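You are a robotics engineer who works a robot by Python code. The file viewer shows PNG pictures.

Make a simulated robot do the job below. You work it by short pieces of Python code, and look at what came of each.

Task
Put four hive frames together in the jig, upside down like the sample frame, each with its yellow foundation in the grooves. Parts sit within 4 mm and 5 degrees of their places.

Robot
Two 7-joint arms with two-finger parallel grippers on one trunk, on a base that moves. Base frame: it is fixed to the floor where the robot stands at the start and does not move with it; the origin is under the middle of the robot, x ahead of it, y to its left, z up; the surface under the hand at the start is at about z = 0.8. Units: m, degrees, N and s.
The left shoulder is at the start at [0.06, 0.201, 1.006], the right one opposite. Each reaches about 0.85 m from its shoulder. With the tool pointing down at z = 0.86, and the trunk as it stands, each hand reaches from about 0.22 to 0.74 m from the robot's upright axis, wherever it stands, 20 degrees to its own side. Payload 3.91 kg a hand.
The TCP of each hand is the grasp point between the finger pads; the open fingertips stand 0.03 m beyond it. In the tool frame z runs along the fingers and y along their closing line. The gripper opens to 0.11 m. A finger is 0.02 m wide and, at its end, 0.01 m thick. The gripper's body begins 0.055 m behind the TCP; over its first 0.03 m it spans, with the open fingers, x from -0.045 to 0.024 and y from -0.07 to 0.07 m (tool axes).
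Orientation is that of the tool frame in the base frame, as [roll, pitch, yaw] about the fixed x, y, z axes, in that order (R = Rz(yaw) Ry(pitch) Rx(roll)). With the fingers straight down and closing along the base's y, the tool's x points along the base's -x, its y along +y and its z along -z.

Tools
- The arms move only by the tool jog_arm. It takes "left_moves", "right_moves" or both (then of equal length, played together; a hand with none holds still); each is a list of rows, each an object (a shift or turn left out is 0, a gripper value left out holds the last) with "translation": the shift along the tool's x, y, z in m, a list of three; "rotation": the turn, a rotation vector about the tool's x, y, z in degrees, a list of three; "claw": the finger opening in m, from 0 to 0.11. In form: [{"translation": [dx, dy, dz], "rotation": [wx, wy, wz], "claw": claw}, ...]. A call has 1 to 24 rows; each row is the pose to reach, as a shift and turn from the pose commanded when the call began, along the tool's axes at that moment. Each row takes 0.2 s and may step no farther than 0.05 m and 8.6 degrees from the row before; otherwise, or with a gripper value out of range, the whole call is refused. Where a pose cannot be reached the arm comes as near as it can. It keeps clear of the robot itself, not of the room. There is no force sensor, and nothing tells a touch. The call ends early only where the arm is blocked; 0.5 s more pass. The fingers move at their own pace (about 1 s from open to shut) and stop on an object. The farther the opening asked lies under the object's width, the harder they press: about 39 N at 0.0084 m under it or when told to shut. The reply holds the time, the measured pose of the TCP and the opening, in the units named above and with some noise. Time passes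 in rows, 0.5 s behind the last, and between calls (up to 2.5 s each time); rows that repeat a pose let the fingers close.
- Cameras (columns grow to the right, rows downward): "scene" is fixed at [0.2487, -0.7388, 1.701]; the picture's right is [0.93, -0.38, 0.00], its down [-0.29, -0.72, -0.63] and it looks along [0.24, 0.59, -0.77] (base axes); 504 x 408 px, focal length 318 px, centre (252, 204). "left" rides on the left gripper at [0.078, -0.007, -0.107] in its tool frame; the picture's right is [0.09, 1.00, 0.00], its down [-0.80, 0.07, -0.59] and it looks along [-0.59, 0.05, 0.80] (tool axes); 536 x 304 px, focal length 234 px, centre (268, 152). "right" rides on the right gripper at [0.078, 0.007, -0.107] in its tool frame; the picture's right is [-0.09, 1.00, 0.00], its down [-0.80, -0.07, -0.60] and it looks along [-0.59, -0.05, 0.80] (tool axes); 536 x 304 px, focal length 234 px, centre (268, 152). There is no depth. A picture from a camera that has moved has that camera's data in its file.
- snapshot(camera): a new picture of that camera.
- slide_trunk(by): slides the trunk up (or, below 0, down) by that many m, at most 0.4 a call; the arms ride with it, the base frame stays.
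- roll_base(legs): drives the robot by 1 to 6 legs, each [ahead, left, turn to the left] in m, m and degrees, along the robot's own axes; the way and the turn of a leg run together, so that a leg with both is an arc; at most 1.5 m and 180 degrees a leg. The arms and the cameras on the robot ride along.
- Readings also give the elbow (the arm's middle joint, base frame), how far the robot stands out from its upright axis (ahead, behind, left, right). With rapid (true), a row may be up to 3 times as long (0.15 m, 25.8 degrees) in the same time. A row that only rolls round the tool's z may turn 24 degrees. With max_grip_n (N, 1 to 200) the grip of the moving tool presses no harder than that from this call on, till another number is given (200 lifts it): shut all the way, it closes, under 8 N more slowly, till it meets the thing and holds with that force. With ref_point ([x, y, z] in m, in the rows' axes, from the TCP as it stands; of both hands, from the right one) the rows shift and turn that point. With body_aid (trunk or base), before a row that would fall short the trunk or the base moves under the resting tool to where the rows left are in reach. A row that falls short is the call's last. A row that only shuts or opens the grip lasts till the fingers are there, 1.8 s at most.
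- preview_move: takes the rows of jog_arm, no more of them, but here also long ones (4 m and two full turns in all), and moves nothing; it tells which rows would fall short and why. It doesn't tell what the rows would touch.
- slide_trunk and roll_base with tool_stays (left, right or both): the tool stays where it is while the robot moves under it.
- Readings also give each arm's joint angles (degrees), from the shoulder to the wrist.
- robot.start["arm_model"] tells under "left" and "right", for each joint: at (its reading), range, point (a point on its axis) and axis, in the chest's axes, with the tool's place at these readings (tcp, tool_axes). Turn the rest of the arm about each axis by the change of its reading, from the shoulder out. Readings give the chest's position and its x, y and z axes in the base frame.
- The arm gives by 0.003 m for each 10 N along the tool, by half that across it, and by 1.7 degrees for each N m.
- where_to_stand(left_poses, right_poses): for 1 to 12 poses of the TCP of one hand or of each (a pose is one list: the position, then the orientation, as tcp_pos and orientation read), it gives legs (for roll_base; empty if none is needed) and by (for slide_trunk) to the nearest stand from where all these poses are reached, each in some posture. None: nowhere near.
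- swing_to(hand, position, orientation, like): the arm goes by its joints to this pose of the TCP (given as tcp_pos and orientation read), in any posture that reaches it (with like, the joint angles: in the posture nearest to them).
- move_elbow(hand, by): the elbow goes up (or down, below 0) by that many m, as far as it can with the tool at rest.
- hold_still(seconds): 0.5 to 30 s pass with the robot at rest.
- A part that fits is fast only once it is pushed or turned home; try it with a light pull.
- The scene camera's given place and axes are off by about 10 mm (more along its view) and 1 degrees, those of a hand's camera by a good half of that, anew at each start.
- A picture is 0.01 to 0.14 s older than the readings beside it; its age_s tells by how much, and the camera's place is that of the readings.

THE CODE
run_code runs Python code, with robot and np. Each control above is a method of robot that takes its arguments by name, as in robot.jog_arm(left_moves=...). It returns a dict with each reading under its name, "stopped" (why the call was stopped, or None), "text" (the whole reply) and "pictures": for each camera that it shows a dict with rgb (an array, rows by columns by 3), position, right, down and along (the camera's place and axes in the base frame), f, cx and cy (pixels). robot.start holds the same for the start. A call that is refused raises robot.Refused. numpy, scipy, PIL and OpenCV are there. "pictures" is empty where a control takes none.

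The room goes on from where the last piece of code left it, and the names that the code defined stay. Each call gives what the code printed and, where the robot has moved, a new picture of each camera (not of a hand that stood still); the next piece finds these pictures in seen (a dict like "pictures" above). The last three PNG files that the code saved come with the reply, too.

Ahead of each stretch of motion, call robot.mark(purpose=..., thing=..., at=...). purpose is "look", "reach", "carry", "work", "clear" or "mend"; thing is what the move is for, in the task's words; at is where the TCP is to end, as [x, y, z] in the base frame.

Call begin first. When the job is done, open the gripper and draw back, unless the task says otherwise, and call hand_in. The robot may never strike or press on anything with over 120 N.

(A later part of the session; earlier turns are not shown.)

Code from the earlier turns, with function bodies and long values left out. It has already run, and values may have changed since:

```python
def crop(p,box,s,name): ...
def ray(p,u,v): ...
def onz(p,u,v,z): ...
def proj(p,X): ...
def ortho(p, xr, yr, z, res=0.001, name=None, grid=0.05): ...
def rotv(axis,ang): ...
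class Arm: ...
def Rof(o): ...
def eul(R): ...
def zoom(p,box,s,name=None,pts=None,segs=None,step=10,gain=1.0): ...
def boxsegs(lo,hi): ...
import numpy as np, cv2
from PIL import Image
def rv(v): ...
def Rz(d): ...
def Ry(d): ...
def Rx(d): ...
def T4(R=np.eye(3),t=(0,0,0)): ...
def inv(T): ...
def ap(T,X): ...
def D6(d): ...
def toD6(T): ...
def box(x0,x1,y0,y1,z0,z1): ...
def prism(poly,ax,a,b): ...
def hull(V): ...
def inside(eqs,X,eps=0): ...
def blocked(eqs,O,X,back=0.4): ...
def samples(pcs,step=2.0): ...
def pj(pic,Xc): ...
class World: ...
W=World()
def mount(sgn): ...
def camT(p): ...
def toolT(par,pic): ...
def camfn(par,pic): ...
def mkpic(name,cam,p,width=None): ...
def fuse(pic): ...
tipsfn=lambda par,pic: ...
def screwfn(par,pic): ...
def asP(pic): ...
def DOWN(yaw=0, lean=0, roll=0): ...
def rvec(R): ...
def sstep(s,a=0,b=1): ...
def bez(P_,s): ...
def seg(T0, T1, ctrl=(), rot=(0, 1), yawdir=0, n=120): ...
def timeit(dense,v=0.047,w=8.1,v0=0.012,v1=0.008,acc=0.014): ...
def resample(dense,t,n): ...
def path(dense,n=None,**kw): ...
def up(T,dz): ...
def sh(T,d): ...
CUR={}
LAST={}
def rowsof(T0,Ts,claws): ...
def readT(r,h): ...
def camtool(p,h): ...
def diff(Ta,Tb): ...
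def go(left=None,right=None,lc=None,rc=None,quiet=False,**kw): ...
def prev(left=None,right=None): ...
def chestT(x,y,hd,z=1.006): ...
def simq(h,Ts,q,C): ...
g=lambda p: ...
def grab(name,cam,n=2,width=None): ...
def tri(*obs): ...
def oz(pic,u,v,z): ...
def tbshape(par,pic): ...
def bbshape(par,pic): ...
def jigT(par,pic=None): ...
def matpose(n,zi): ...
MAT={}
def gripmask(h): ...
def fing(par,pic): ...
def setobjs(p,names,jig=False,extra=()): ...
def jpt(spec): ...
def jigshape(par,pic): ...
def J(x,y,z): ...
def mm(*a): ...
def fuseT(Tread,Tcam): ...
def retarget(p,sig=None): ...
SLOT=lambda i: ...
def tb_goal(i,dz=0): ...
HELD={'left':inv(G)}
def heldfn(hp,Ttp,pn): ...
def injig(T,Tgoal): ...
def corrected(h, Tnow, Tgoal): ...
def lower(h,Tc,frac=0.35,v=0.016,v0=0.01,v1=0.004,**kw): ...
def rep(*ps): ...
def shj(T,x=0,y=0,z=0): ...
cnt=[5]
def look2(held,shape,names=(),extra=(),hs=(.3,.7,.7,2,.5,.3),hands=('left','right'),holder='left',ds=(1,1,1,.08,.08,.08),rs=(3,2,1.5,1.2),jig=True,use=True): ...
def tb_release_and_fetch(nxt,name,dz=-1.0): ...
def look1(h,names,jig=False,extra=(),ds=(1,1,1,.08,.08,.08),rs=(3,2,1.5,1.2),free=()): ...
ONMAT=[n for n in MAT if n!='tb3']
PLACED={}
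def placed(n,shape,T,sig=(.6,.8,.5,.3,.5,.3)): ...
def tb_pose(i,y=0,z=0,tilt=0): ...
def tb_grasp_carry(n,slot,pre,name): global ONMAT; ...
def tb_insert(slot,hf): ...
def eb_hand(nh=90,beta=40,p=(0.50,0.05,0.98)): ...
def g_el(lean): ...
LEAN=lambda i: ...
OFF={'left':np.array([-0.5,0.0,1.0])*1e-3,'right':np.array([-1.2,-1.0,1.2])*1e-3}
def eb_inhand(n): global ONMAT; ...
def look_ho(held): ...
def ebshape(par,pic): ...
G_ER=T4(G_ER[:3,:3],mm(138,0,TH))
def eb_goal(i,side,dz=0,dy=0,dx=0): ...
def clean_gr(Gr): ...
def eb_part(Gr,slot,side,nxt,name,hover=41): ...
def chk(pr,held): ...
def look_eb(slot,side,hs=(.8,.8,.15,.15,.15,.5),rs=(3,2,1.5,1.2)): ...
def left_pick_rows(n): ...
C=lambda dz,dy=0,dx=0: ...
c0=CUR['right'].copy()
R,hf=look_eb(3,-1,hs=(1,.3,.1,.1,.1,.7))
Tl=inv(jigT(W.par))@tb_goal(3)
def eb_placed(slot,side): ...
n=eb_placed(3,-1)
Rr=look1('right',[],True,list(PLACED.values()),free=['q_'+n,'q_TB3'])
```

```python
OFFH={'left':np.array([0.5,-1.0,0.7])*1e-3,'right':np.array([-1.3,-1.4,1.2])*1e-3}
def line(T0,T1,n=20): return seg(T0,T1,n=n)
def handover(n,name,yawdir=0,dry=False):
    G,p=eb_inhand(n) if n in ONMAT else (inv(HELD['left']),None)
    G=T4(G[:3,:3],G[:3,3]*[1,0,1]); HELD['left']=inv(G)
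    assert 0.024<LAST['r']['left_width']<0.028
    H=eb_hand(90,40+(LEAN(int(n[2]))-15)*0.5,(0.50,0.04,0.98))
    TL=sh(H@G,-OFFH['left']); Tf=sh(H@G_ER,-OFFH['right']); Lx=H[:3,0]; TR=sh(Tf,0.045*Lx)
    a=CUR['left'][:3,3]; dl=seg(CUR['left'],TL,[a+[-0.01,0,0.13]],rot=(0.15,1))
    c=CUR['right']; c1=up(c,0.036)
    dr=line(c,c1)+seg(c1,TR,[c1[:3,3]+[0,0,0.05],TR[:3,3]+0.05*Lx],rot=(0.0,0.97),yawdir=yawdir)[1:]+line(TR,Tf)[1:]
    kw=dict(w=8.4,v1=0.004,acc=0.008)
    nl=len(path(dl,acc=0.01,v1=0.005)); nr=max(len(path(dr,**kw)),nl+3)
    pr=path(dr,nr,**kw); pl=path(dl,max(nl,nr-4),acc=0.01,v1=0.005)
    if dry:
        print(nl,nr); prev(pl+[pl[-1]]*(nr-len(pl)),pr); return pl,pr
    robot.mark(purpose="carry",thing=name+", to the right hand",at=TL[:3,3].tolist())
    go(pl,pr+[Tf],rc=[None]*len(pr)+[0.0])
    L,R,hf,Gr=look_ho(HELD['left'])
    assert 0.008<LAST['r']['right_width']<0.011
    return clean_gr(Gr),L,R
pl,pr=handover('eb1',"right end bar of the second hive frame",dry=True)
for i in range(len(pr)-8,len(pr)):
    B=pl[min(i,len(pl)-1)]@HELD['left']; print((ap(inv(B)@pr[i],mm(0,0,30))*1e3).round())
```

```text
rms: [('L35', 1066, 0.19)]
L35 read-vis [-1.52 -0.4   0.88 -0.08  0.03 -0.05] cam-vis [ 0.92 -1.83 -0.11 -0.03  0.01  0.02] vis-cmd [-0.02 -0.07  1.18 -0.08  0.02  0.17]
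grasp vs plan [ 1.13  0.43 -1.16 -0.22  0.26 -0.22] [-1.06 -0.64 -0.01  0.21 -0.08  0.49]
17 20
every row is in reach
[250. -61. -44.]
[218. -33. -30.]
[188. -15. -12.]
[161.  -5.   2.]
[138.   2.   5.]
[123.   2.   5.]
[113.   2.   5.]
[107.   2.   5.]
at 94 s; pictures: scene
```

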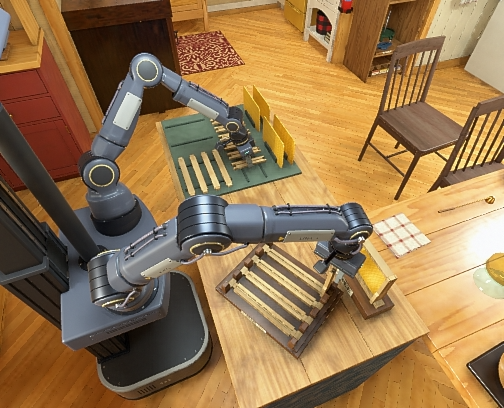

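```python
Gr,L,R=handover('eb1',"right end bar of the second hive frame")
W.draw(L,(180,0,400,210),4,'a.png');W.draw(R,(180,0,400,200),4,'b.png');
```

```text
t=100.2 left rows 21 read-cmd [ 1.4  -2.21  2.09 -0.26  0.07  0.22] w 0.0258 q [56.9, 57.5, 77.1, 94.3, -12.6, 59.8, -77.9]
t=100.2 right rows 21 read-cmd [-1.   -0.66 -0.15 -0.4   0.   -0.1 ] w 0.0096 q [-24.0, 34.6, 1.9, 84.6, 20.6, 53.8, 14.2]
rms: [('L36', 250, 0.5), ('R36', 151, 0.3)]
h_36 [ 0.07 -0.3  -0.11  0.44  0.17  0.01] +- [0.11 0.05 0.19 0.23 0.13 0.06]
L36 read-vis [ 0.78  0.7  -1.05  0.03  0.03 -0.05] cam-vis [ 1.38  0.36 -3.28  0.03  0.04 -0.01] vis-cmd [ 0.62 -2.91  3.14 -0.29  0.04  0.27]
R36 read-vis [-0.86 -0.84  1.02 -0.09 -0.05  0.01] cam-vis [-0.46  1.18  3.59  0.04 -0.01  0.05] vis-cmd [-0.14  0.17 -1.17 -0.31  0.05 -0.11]
right tool vs plan (bar axes L,W,N) [-6.12  1.03 -0.28 -0.75 -0.2  -0.25]
at 100 s; pictures: scene, right, left, a.png, b.png
```

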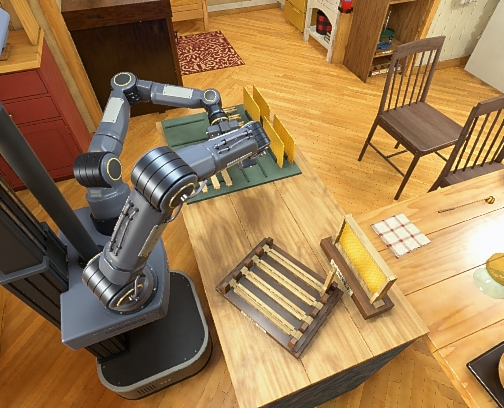

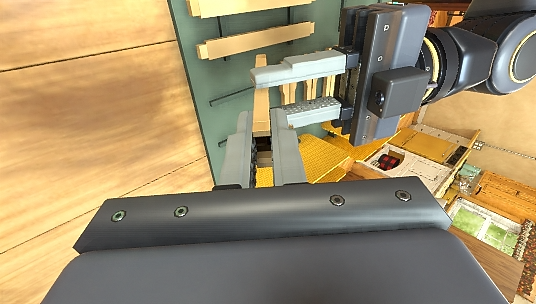

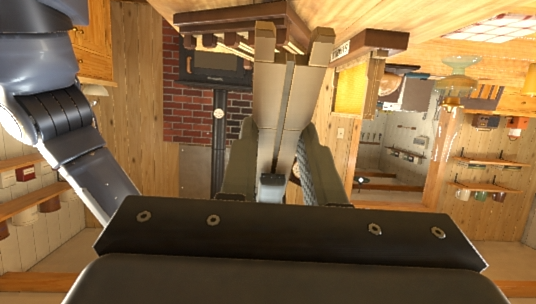

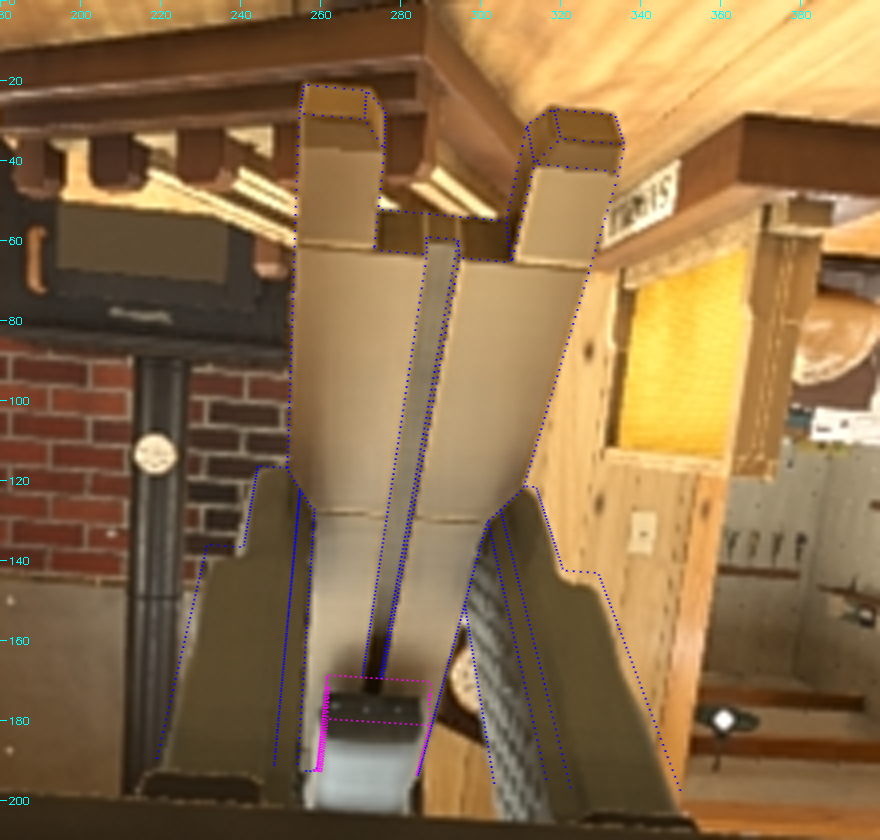

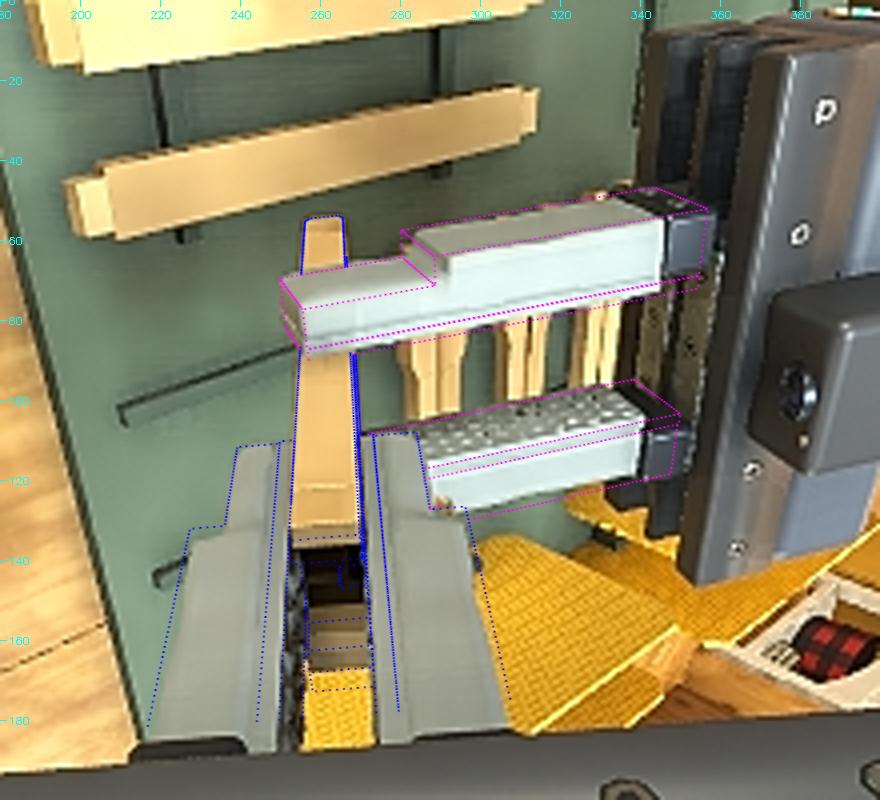

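```python
def toolT(par,pic):
    if 'Tfn' in pic: return pic['Tfn'](par)
    return pic['T']@D6(par['d_'+pic['name']])
def tipuse(X,D): return (X[:,2]>12)
def score(ps):
    return sum(np.exp(-0.5*(W.resid(p,W.par,True)/0.4)**2).sum() for p in ps)
def fit_ho(L,R,held):
    k=L['name'][1:]; hn='h_'+k; gn='gr_'+k
    W.add(hn,np.zeros(6),[.5,.3,.5,.3,.7,.3]); W.add(gn,np.zeros(6),[2,2,.3,.4,.4,.5]); W.par['d_'+L['name']][:]=0
    hf=heldfn(L,held,hn)
    R['Tfn']=lambda par: hf(par,None)@T4(rv(np.radians(par[gn][3:]))@G_ER[:3,:3],G_ER[:3,3]+par[gn][:3]*1e-3)
    for p,o in ((L,R),(R,L)):
        W.shapes['f'+o['name']]=(lambda o:lambda par,pic:fing(par,o))(o)
        setobjs(p,[],False,[('eb',hf,True),('f'+o['name'],(lambda o:lambda par,pic:toolT(par,o))(o),tipuse)])
    W.fit([L],[hn],rs=(2,1.5),thr=6,show=False); h0=W.par[hn].copy(); best=None
    for l0,w0 in ((0,0),(-2.5,0),(2.5,0),(0,1.8),(0,-1.8)):
        W.par[hn][:]=h0; W.par[gn][:]=[l0,w0,0,0,0,0]
        W.fit([L,R],[hn,gn],rs=(2.5,1.5,1.2),thr=6,show=False); s=score([L,R])
        if best is None or s>best[0]: best=(s,W.par[hn].copy(),W.par[gn].copy())
    W.par[hn][:]=best[1]; W.par[gn][:]=best[2]; W.fit([L,R],[hn,gn],rs=(1.2,),thr=6); W.show([hn,gn])
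    return L,R,hf,inv(hf(W.par,None))@toolT(W.par,R)
def look_ho(held):
    cnt[0]+=1; k=cnt[0]; return fit_ho(grab('L%d'%k,'left',3),grab('R%d'%k,'right',3),held)
L,R,hf,Gr=fit_ho(L,R,HELD['left']); Gr=clean_gr(Gr)
Image.fromarray(np.hstack([W.draw(L,(230,10,350,205),5),W.draw(R,(210,10,330,205),5)])).save('a.png')
```

```text
rms: [('L36', 276, 0.47), ('R36', 224, 0.34)]
h_36 [ 0.03 -0.36 -0.23 -0.03 -0.16  0.03] +- [0.11 0.05 0.21 0.22 0.18 0.06]
gr_36 [-1.    0.15 -0.11 -0.68 -0.22 -0.29] +- [0.3  0.22 0.07 0.24 0.07 0.13]
at 100 s; pictures: a.png
```

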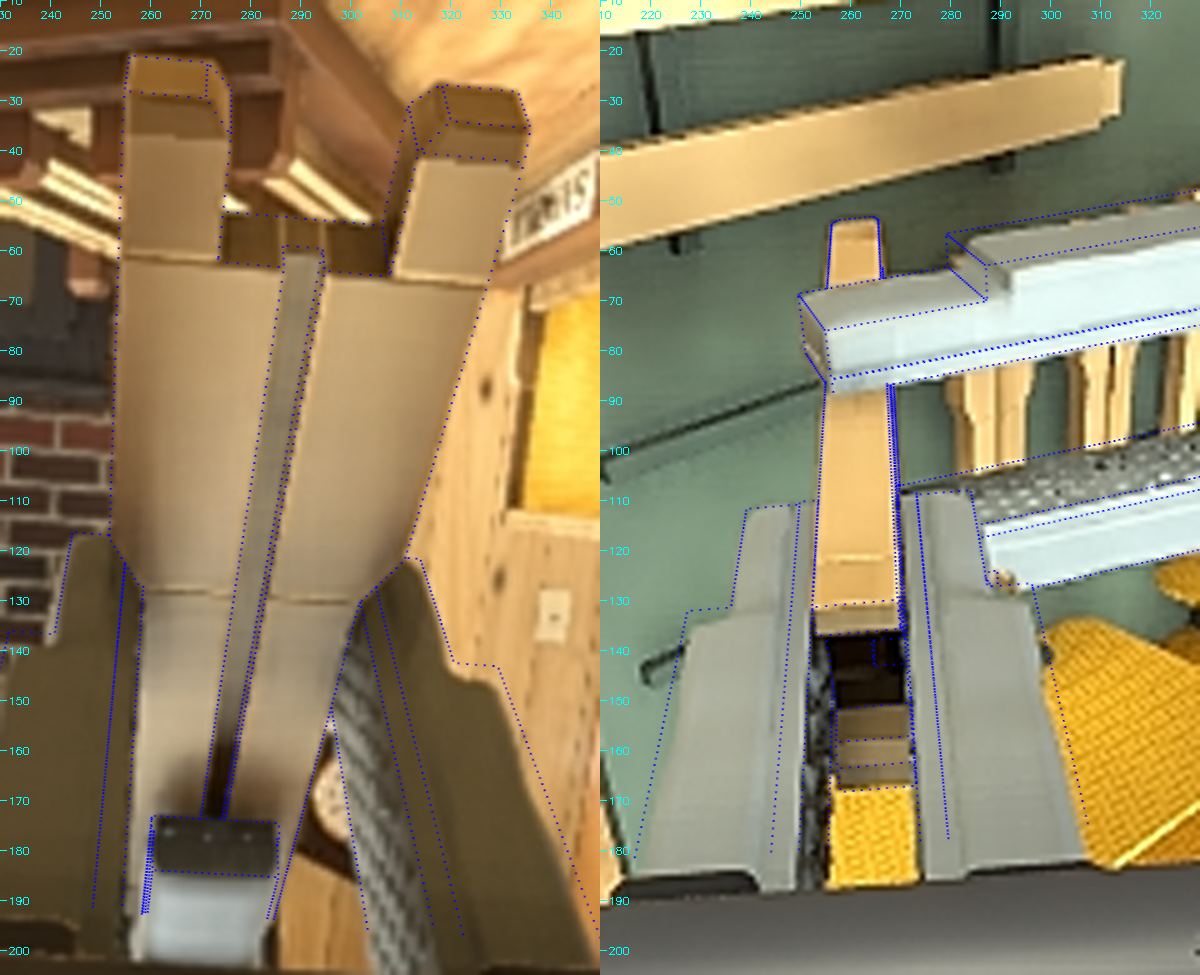

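```python
OFFS={-1:np.array([-0.9,-0.9,0.5])*1e-3,1:np.array([-0.9,-0.9,0.5])*1e-3}
def eb_carry(Gr,slot,side,nxt,name,hover=18,dl=None):
    HELD['right']=inv(Gr)
    robot.mark(purpose="carry",thing=name,at=(eb_goal(slot,side)@Gr)[:3,3].tolist())
    go([CUR['left']],lc=[0.048],quiet=True)
    Th=sh(eb_goal(slot,side,44,-side*0.3)@Gr,-OFFS[side]); Te=sh(eb_goal(slot,side,hover,0)@Gr,-OFFS[side]); a=CUR['right'][:3,3]; b=Th[:3,3]
    jy=jigT(W.par)[:3,1]
    if side<0: dr=seg(CUR['right'],Th,[a+[0,-0.06,0.03],b+jy*0.10+[0,0,0.05],b+[0,0,0.025]],rot=(0.05,0.8))
    else: dr=seg(CUR['right'],Th,[a+[0,-0.08,0.05],b+jy*0.05+[0,0,0.07],b+[0,0,0.03]],rot=(0.04,0.93),yawdir=-1)
    if hover<43: dr=dr+line(Th,Te)[1:]
    if nxt is not None:
        i=int(nxt[2]); Tp=up(sh(MAT[nxt][1](W.par)@g_el(LEAN(i)),-OFF['left']),0.02); c=CUR['left']
        dl=seg(c,Tp,[c[:3,3]-0.07*c[:3,2],Tp[:3,3]+[-0.02,0,0.08]],rot=(0.1,0.95))
    kw=dict(w=8.4,v1=0.003,acc=0.007)
    pr=path(dr,**kw); pl=path(dl,len(pr)-2)
    return pl,pr
pl,pr=eb_carry(Gr,2,-1,'eb2',"right end bar of the second hive frame")
chk(pr,HELD['right'])
r=go(pl,pr)
R,hf=look_eb(2,-1)
W.draw(R,(200,20,340,190),6,'b.png');
```

```text
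[214. 375. 113.] [176. 297. 220.]
[179. 312. 112.] [150. 241. 226.]
[133. 220. 105.] [115. 162. 227.]
[ 89. 119.  94.] [ 81.  78. 224.]
[53. 13. 80.] [ 51.  -7. 215.]
[ 33. -73.  64.] [ 32. -75. 201.]
[  28. -104.   37.] [  28. -105.  173.]
[  28. -104.   18.] [  28. -105.  154.]
t=105.3 left rows 16 read-cmd [ 1.4  -2.69  2.7  -0.09  0.1  -0.02] w 0.048 q [20.8, 40.4, 18.8, 84.2, -41.6, 45.7, 14.1]
t=105.3 right rows 16 read-cmd [-1.54 -4.04  1.62  0.14  0.17 -0.1 ] w 0.0096 q [6.7, 32.1, -12.3, 68.8, -12.9, 74.0, -41.2]
rms: [('R37', 1794, 0.23)]
h_37 [-0.12  0.31  0.07  0.19 -0.02 -0.23] +- [0.45 0.3  0.06 0.14 0.07 0.14]
R37 read-vis [-0.28 -1.18  1.01  0.05 -0.08 -0.16] cam-vis [-0.22  0.07  0.95  0.07 -0.15  0.04] vis-cmd [-1.26 -2.85  0.61  0.08  0.26  0.07]
end bar vs goal (jig axes) [-0.86 -1.1  17.98  0.17 -0.04  0.25]
at 105 s; pictures: scene, right, left, b.png
```

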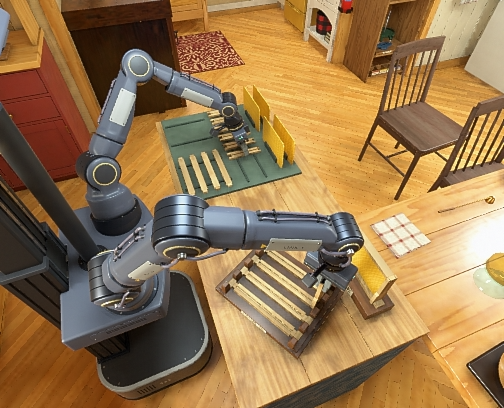

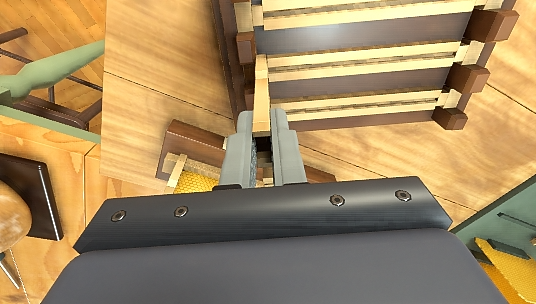

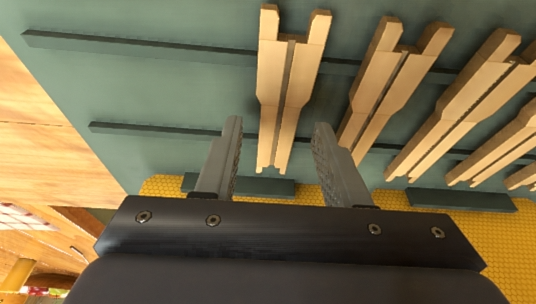

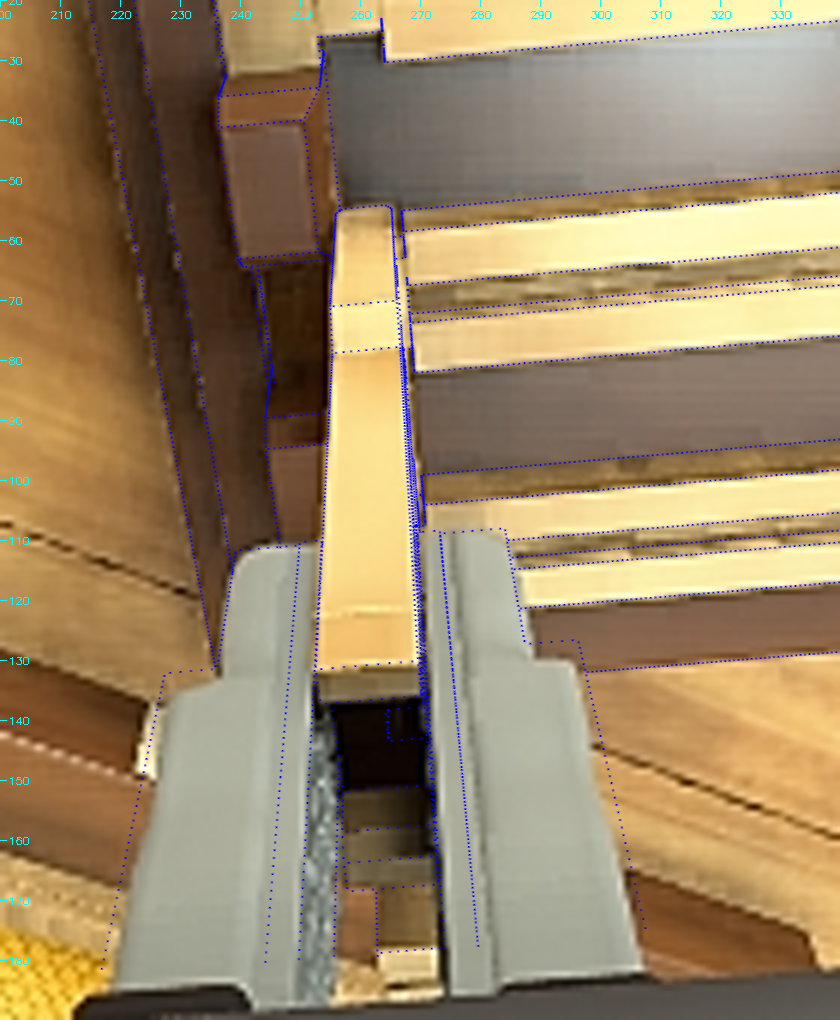

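```python
def eb_insert(R,hf,slot,side,nxt,name,mix=0.5):
    Tn=hf(W.par); Tt=toolT(W.par,R); HELD['right']=inv(Tt)@Tn
    off=Tt[:3,3]-CUR['right'][:3,3]; adj=(off-OFFS[side])*mix
    z0=injig(Tn,eb_goal(slot,side))[2]
    C=lambda dz,dy=0,dx=0:sh(corrected('right',Tn,eb_goal(slot,side,dz,dy,dx)),adj)
    pl,lc=left_pick_rows(nxt) if nxt else (None,None)
    robot.mark(purpose="carry",thing=name+", onto the top bar",at=(eb_goal(slot,side)@inv(HELD['right']))[:3,3].tolist())
    zs=([36,28,21] if z0>30 else [])+[16,13.5,10,5,0.5,-1.5]
    r=go(pl,[C(z,side*0.25*(z>8)) for z in zs],lc=lc)
    R,hf=look_eb(slot,side,hs=(.6,.3,.1,.1,.1,.7))
    e=injig(hf(W.par),eb_goal(slot,side)); W.draw(R,(200,20,340,190),5,'b.png')
    assert abs(e[2])<1.8 and np.abs(e[3:]).max()<1.2,e
    return R,hf
def eb_release(slot,side):
    robot.mark(purpose="clear",thing="end bar in the jig",at=up(CUR['right'],0.04)[:3,3].tolist())
    go(None,[CUR['right']],rc=[0.03],quiet=True)
    n=eb_placed(slot,side)
    Rr=look1('right',[],True,list(PLACED.values()),free=['q_'+n]); W.show(['q_'+n])
    W.draw(Rr,(200,20,340,190),5,'c.png')
    assert np.abs(W.par['q_'+n][3:]).max()<1.5
    return Rr
R,hf=eb_insert(R,hf,2,-1,'eb2',"right end bar of the second hive frame")
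Rr=eb_release(2,-1)
```

```text
rms: [('L38', 1178, 0.25)]
L38 read-vis [-0.49 -1.78  1.35 -0.1  -0.01 -0.22] cam-vis [ 1.07 -0.68  0.17 -0.04 -0.21 -0.11] vis-cmd [ 1.89 -0.91  1.35  0.01  0.11  0.2 ]
t=107.0 left rows 6 read-cmd [ 0.69 -1.91  1.66 -0.08  0.31  0.18] w 0.0255 q [20.9, 41.9, 17.5, 85.3, -42.7, 42.9, 15.1]
t=107.0 right rows 6 read-cmd [-2.34 -2.63  2.96 -0.27 -0.2  -0.14] w 0.0096 q [6.8, 32.7, -12.6, 71.2, -13.3, 70.6, -40.1]
rms: [('R39', 1888, 0.25)]
h_39 [ 0.05 -0.02  0.01  0.09 -0.07 -0.03] +- [0.32 0.2  0.05 0.09 0.06 0.13]
R39 read-vis [-0.93 -0.55  0.71  0.05 -0.26  0.01] cam-vis [-1.    0.57  0.74  0.01 -0.09 -0.01] vis-cmd [-1.41 -2.08  2.24 -0.32  0.06 -0.15]
end bar vs goal (jig axes) [-0.37 -1.25  0.24 -0.52 -0.01 -0.12]
rms: [('R40', 1964, 0.27)]
R40 read-vis [-0.31 -0.27 -1.74  0.11 -0.21  0.02] cam-vis [ 0.72  0.8   1.57 -0.01 -0.16  0.01] vis-cmd [-1.33 -1.66  0.5  -0.34  0.14 -0.16]
q_EB2R [-0.17 -0.23 -0.78 -0.08  0.04  0.01] +- [0.34 0.23 0.2  0.35 0.1  0.13]
at 108 s; pictures: scene, right, left, b.png, c.png
```

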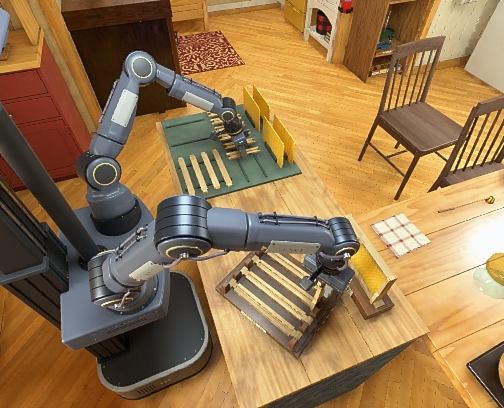

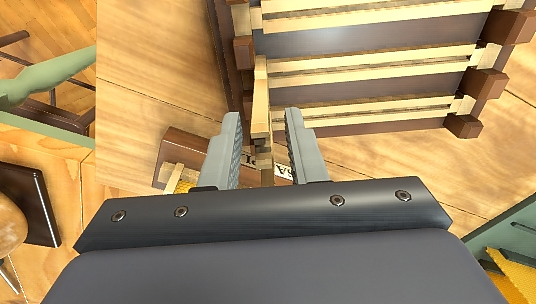

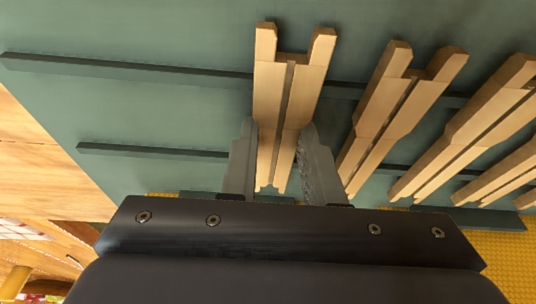

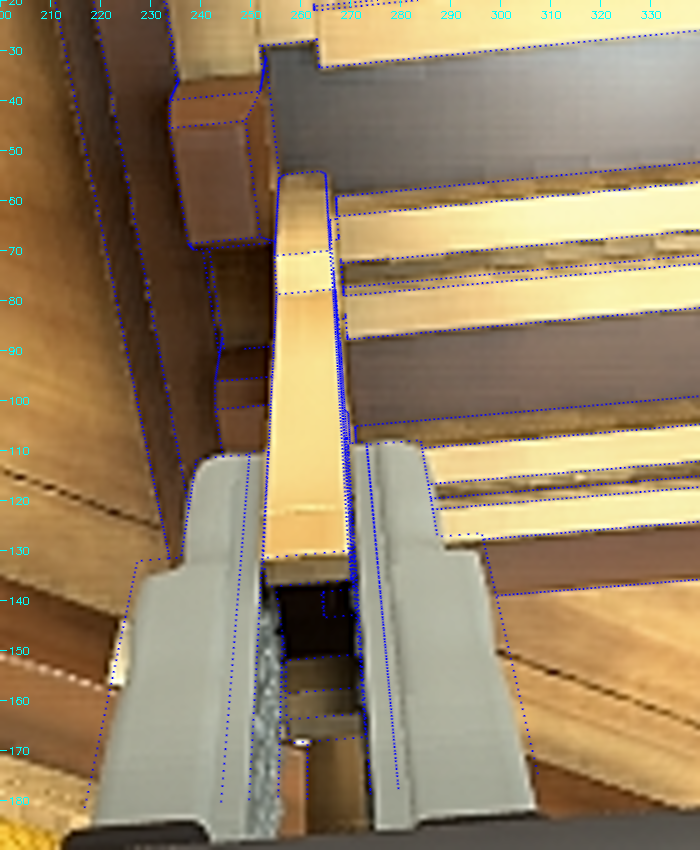

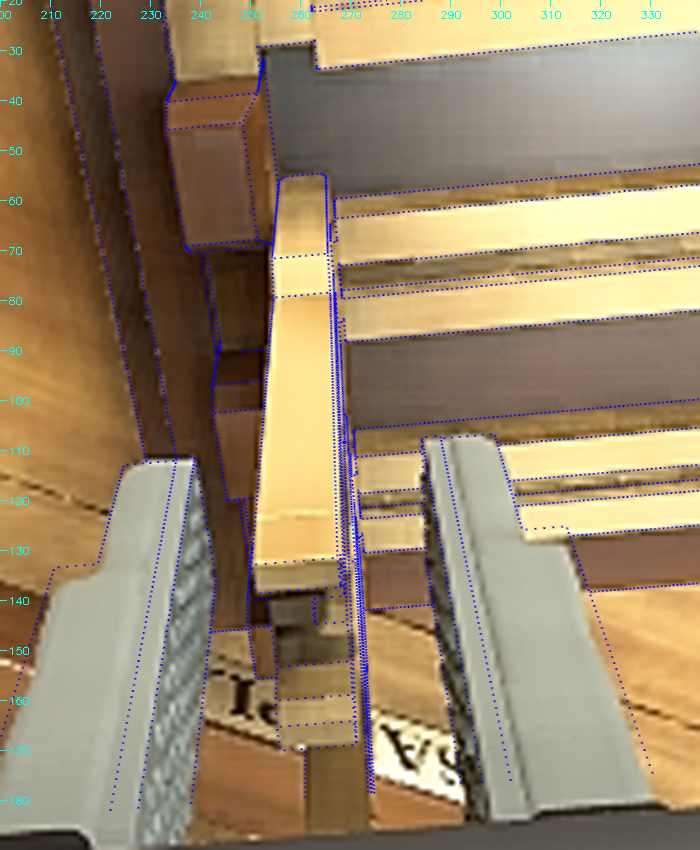

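```python
OFFS[-1]=np.array([-1.1,-1.6,0.5])*1e-3
def eb_cycle(n,slot,side,nxt,name,yawdir=0):
    Gr,L,R=handover(n,name,yawdir)
    d=diff(Gr,G_ER); assert np.abs(d[:3]).max()<4,d
    Image.fromarray(np.hstack([W.draw(L,(230,10,350,205),4),W.draw(R,(210,10,330,205),4)])).save('a.png')
    pl,pr=eb_carry(Gr,slot,side,nxt,name); go(pl,pr)
    R,hf=look_eb(slot,side); e=injig(hf(W.par),eb_goal(slot,side)); assert np.abs(e[:2]).max()<3.5 and 14.5<e[2]<22,e
    R,hf=eb_insert(R,hf,slot,side,nxt,name)
    return eb_release(slot,side)
Rr=eb_cycle('eb2',1,-1,'eb3',"right end bar of the third hive frame")
```

```text
rms: [('L41', 1081, 0.2)]
L41 read-vis [ 0.75 -0.94 -0.05  0.03  0.04 -0.11] cam-vis [ 1.48 -0.26 -0.45  0.06 -0.03 -0.1 ] vis-cmd [-0.06 -1.07  1.91 -0.02  0.27  0.32]
grasp vs plan [ 0.74  0.4   0.05 -0.36  0.1   0.19] [-2.72 -0.38  0.28  0.33  0.07 -0.07]
t=113.5 left rows 21 read-cmd [ 1.3  -2.08  1.51  0.2  -0.04  0.23] w 0.0255 q [57.0, 57.2, 77.0, 94.2, -12.4, 60.0, -77.7]
t=113.5 right rows 21 read-cmd [ 0.5   0.04  1.45  0.1   0.2  -0.  ] w 0.0094 q [-24.0, 34.8, 1.5, 84.7, 21.7, 53.9, 13.1]
rms: [('L42', 271, 0.41), ('R42', 216, 0.43)]
h_42 [ 0.03 -0.42  0.09 -0.14 -0.07  0.09] +- [0.11 0.05 0.21 0.22 0.17 0.06]
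gr_42 [-0.75  0.57 -0.03 -0.65 -0.41 -0.08] +- [0.31 0.23 0.07 0.27 0.07 0.13]
t=119.2 left rows 16 read-cmd [ 1.04 -1.73  1.   -0.1  -0.2   0.17] w 0.0476 q [29.6, 41.2, 22.9, 79.5, -40.9, 47.9, 5.5]
t=119.2 right rows 16 read-cmd [-0.75 -1.13  1.58 -0.03  0.07  0.04] w 0.0094 q [9.1, 25.4, -13.0, 77.6, -14.1, 70.8, -43.9]
rms: [('R43', 2347, 0.25)]
h_43 [ 0.31  0.05  0.05  0.19  0.08 -0.32] +- [0.45 0.3  0.06 0.14 0.06 0.14]
R43 read-vis [ 0.15 -0.    1.14  0.05 -0.21 -0.05] cam-vis [-0.39  0.61  1.81 -0.1  -0.18 -0.06] vis-cmd [-0.91 -1.13  0.44 -0.08  0.28  0.1 ]
end bar vs goal (jig axes) [ 0.41  0.67 18.25  0.13 -0.03  0.29]
rms: [('L44', 1270, 0.2)]
L44 read-vis [ 1.1  -1.06  0.67  0.02 -0.14 -0.05] cam-vis [ 1.39 -0.15  0.56  0.13 -0.15 -0.01] vis-cmd [-0.06 -0.68  0.33 -0.12 -0.05  0.22]
t=121.5 left rows 6 read-cmd [-0.42 -0.01  0.84 -0.21  0.15  0.29] w 0.0256 q [29.9, 42.9, 21.9, 79.7, -41.5, 45.9, 5.4]
t=121.5 right rows 6 read-cmd [-1.31 -2.48  2.86 -0.17 -0.03 -0.07] w 0.0094 q [9.6, 26.3, -13.2, 79.6, -14.1, 67.6, -43.3]
rms: [('R45', 2257, 0.25)]
h_45 [-0.08  0.01  0.02  0.1  -0.11 -0.01] +- [0.31 0.2  0.05 0.09 0.06 0.12]
R45 read-vis [ 0.19 -1.62  0.22  0.07 -0.05  0.07] cam-vis [ 0.67  0.69  0.68 -0.03 -0.03 -0.01] vis-cmd [-1.5  -0.86  2.63 -0.25  0.02 -0.14]
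end bar vs goal (jig axes) [ 0.2  -0.18  0.59 -0.38 -0.16 -0.13]
rms: [('R46', 2300, 0.24)]
R46 read-vis [-0.85 -0.26 -0.43  0.04 -0.04 -0.01] cam-vis [-0.31  0.39  1.34  0.07 -0.    0.09] vis-cmd [-1.55 -0.82  0.78 -0.26  0.1  -0.16]
q_EB1R [-0.27  0.35  0.14  0.37 -0.04  0.06] +- [0.34 0.22 0.2  0.43 0.1  0.13]
at 123 s; pictures: scene, right, left, a.png, b.png, c.png
```

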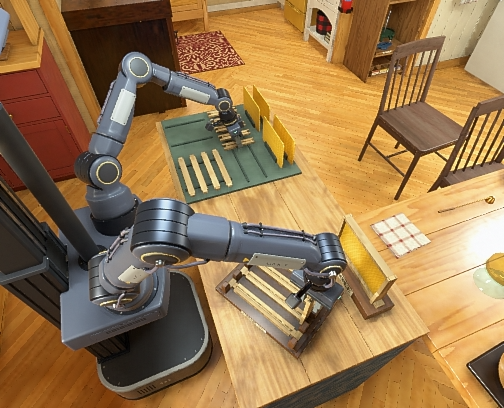

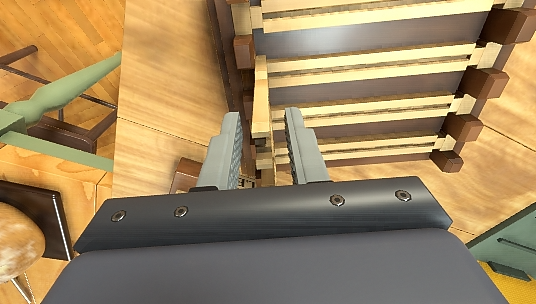

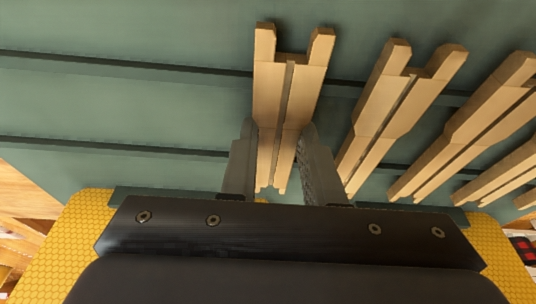

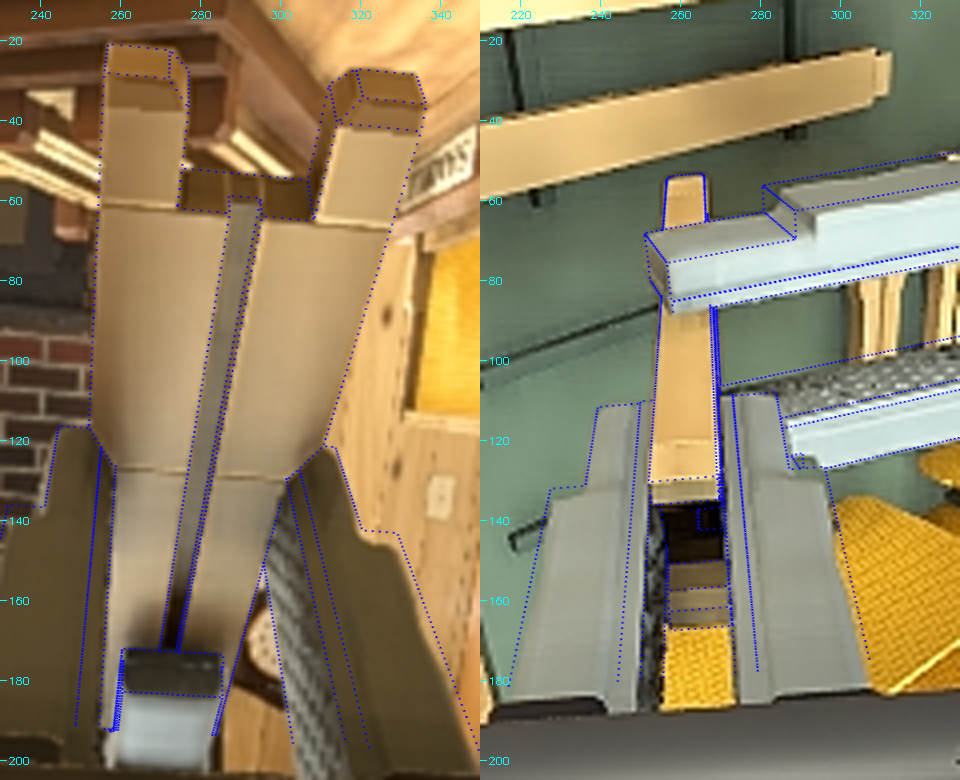

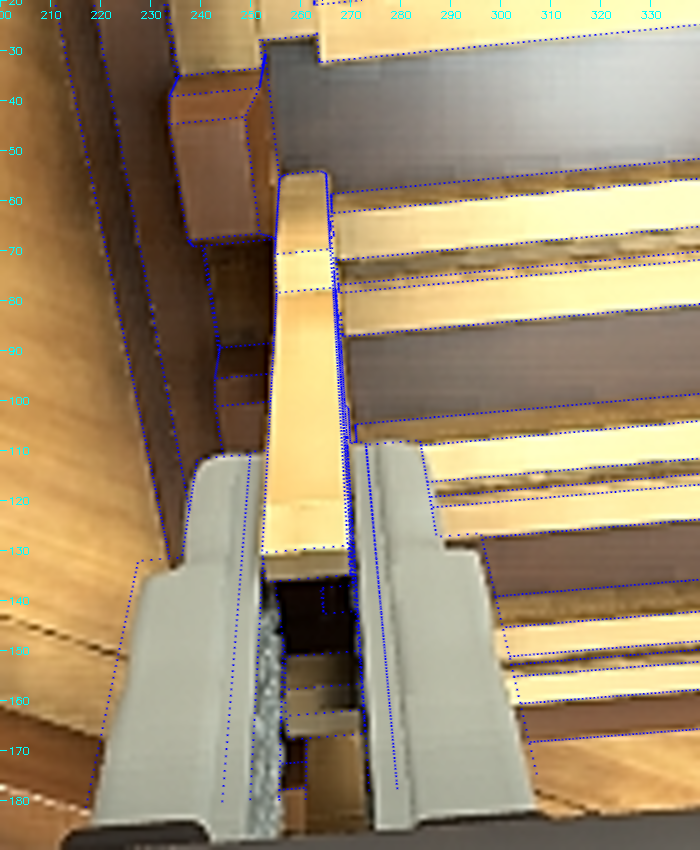

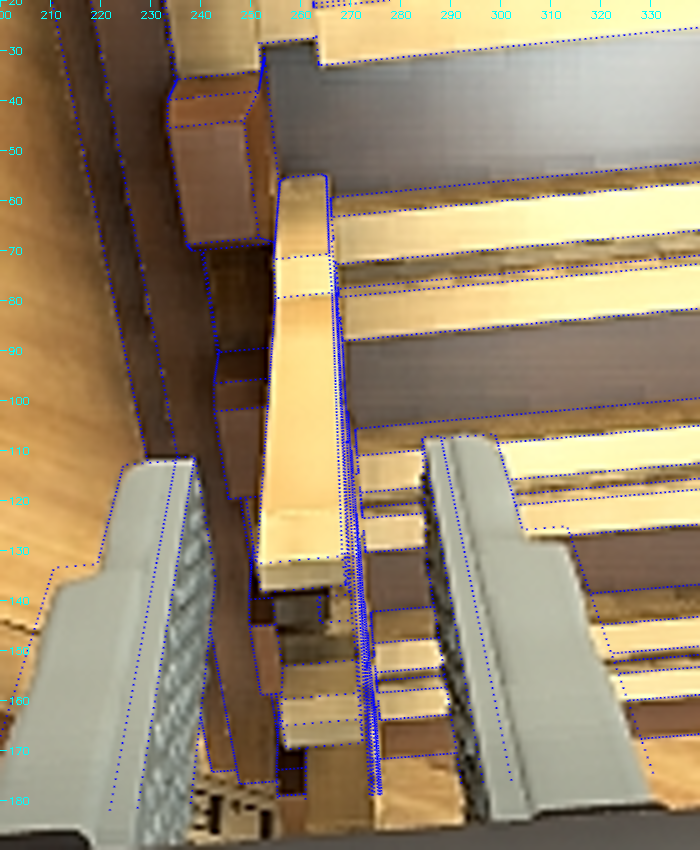

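```python
Rr=eb_cycle('eb3',0,-1,'eb4',"right end bar of the fourth hive frame")
```

```text
rms: [('L47', 1084, 0.2)]
L47 read-vis [ 0.38 -0.82  0.21 -0.   -0.02 -0.02] cam-vis [ 2.85 -0.35 -0.95  0.13 -0.06  0.01] vis-cmd [-0.8   0.61  0.72 -0.21  0.17  0.31]
grasp vs plan [ 0.7   0.45 -0.08 -0.34  0.38 -0.07] [-1.4   0.76 -0.    0.24 -0.16  0.16]
t=127.9 left rows 21 read-cmd [ 0.4  -0.21  1.03  0.02  0.22 -0.11] w 0.0256 q [56.6, 56.6, 76.0, 93.8, -11.3, 60.5, -78.8]
t=127.9 right rows 21 read-cmd [-1.    0.14  1.85  0.    0.4  -0.  ] w 0.0096 q [-23.8, 34.7, 2.0, 84.7, 21.1, 53.9, 13.8]
rms: [('L48', 274, 0.47), ('R48', 214, 0.36)]
h_48 [ 0.1  -0.45 -0.03 -0.06 -0.15  0.12] +- [0.11 0.05 0.21 0.23 0.18 0.06]
gr_48 [ 0.46 -0.25 -0.1  -0.25 -0.16 -0.13] +- [0.3  0.22 0.08 0.3  0.07 0.14]
t=134.1 left rows 17 read-cmd [-0.82 -0.6   2.3  -0.19  0.01  0.  ] w 0.0478 q [36.7, 43.1, 25.8, 71.9, -38.7, 51.7, -4.9]
t=134.1 right rows 17 read-cmd [-3.26  0.28  3.37  0.03  0.16  0.07] w 0.0096 q [9.6, 18.8, -17.4, 85.5, -13.4, 68.1, -48.8]
rms: [('R49', 2496, 0.31)]
h_49 [ 0.01  0.18  0.17  0.2   0.04 -0.31] +- [0.44 0.29 0.06 0.13 0.06 0.14]
R49 read-vis [-0.86 -0.    1.78  0.06  0.08 -0.  ] cam-vis [ 0.31  0.19  1.54 -0.05  0.06  0.02] vis-cmd [-2.4   0.28  1.59 -0.03  0.08  0.07]
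end bar vs goal (jig axes) [ 0.33  2.54 19.1   0.05 -0.22  0.27]
rms: [('L50', 1248, 0.18)]
L50 read-vis [ 0.34 -0.92  0.65  0.01  0.01  0.01] cam-vis [ 1.96 -2.13 -0.    0.05 -0.06 -0.05] vis-cmd [-1.16  0.32  1.65 -0.2  -0.01 -0.01]
t=135.9 left rows 6 read-cmd [-0.67 -0.59  1.66 -0.    0.09 -0.1 ] w 0.026 q [36.5, 45.0, 24.6, 72.3, -39.6, 49.4, -4.3]
t=135.9 right rows 6 read-cmd [-1.89 -1.08  3.23  0.08 -0.06 -0.15] w 0.0096 q [10.6, 20.5, -17.5, 86.6, -13.1, 65.2, -48.7]
rms: [('R51', 2446, 0.31)]
h_51 [ 0.06 -0.01 -0.02  0.11 -0.14 -0.02] +- [0.31 0.2  0.05 0.09 0.06 0.12]
R51 read-vis [-0.05 -0.7   0.67  0.03 -0.02  0.02] cam-vis [ 0.59 -0.28  2.24  0.01  0.    0.02] vis-cmd [-1.85 -0.38  2.55  0.05 -0.04 -0.17]
end bar vs goal (jig axes) [ 0.42  0.01  0.06 -0.12 -0.17 -0.14]
rms: [('R52', 2487, 0.29)]
R52 read-vis [ 0.67 -0.91  0.19  0.04 -0.02  0.04] cam-vis [ 0.72 -0.26  1.57 -0.05  0.01  0.06] vis-cmd [-1.57  0.03  0.94  0.    0.05 -0.19]
q_EB0R [-0.14  0.41  0.08 -0.19 -0.01 -0.05] +- [0.34 0.24 0.21 0.43 0.09 0.13]
at 137 s; pictures: scene, right, left, a.png, b.png, c.png
```

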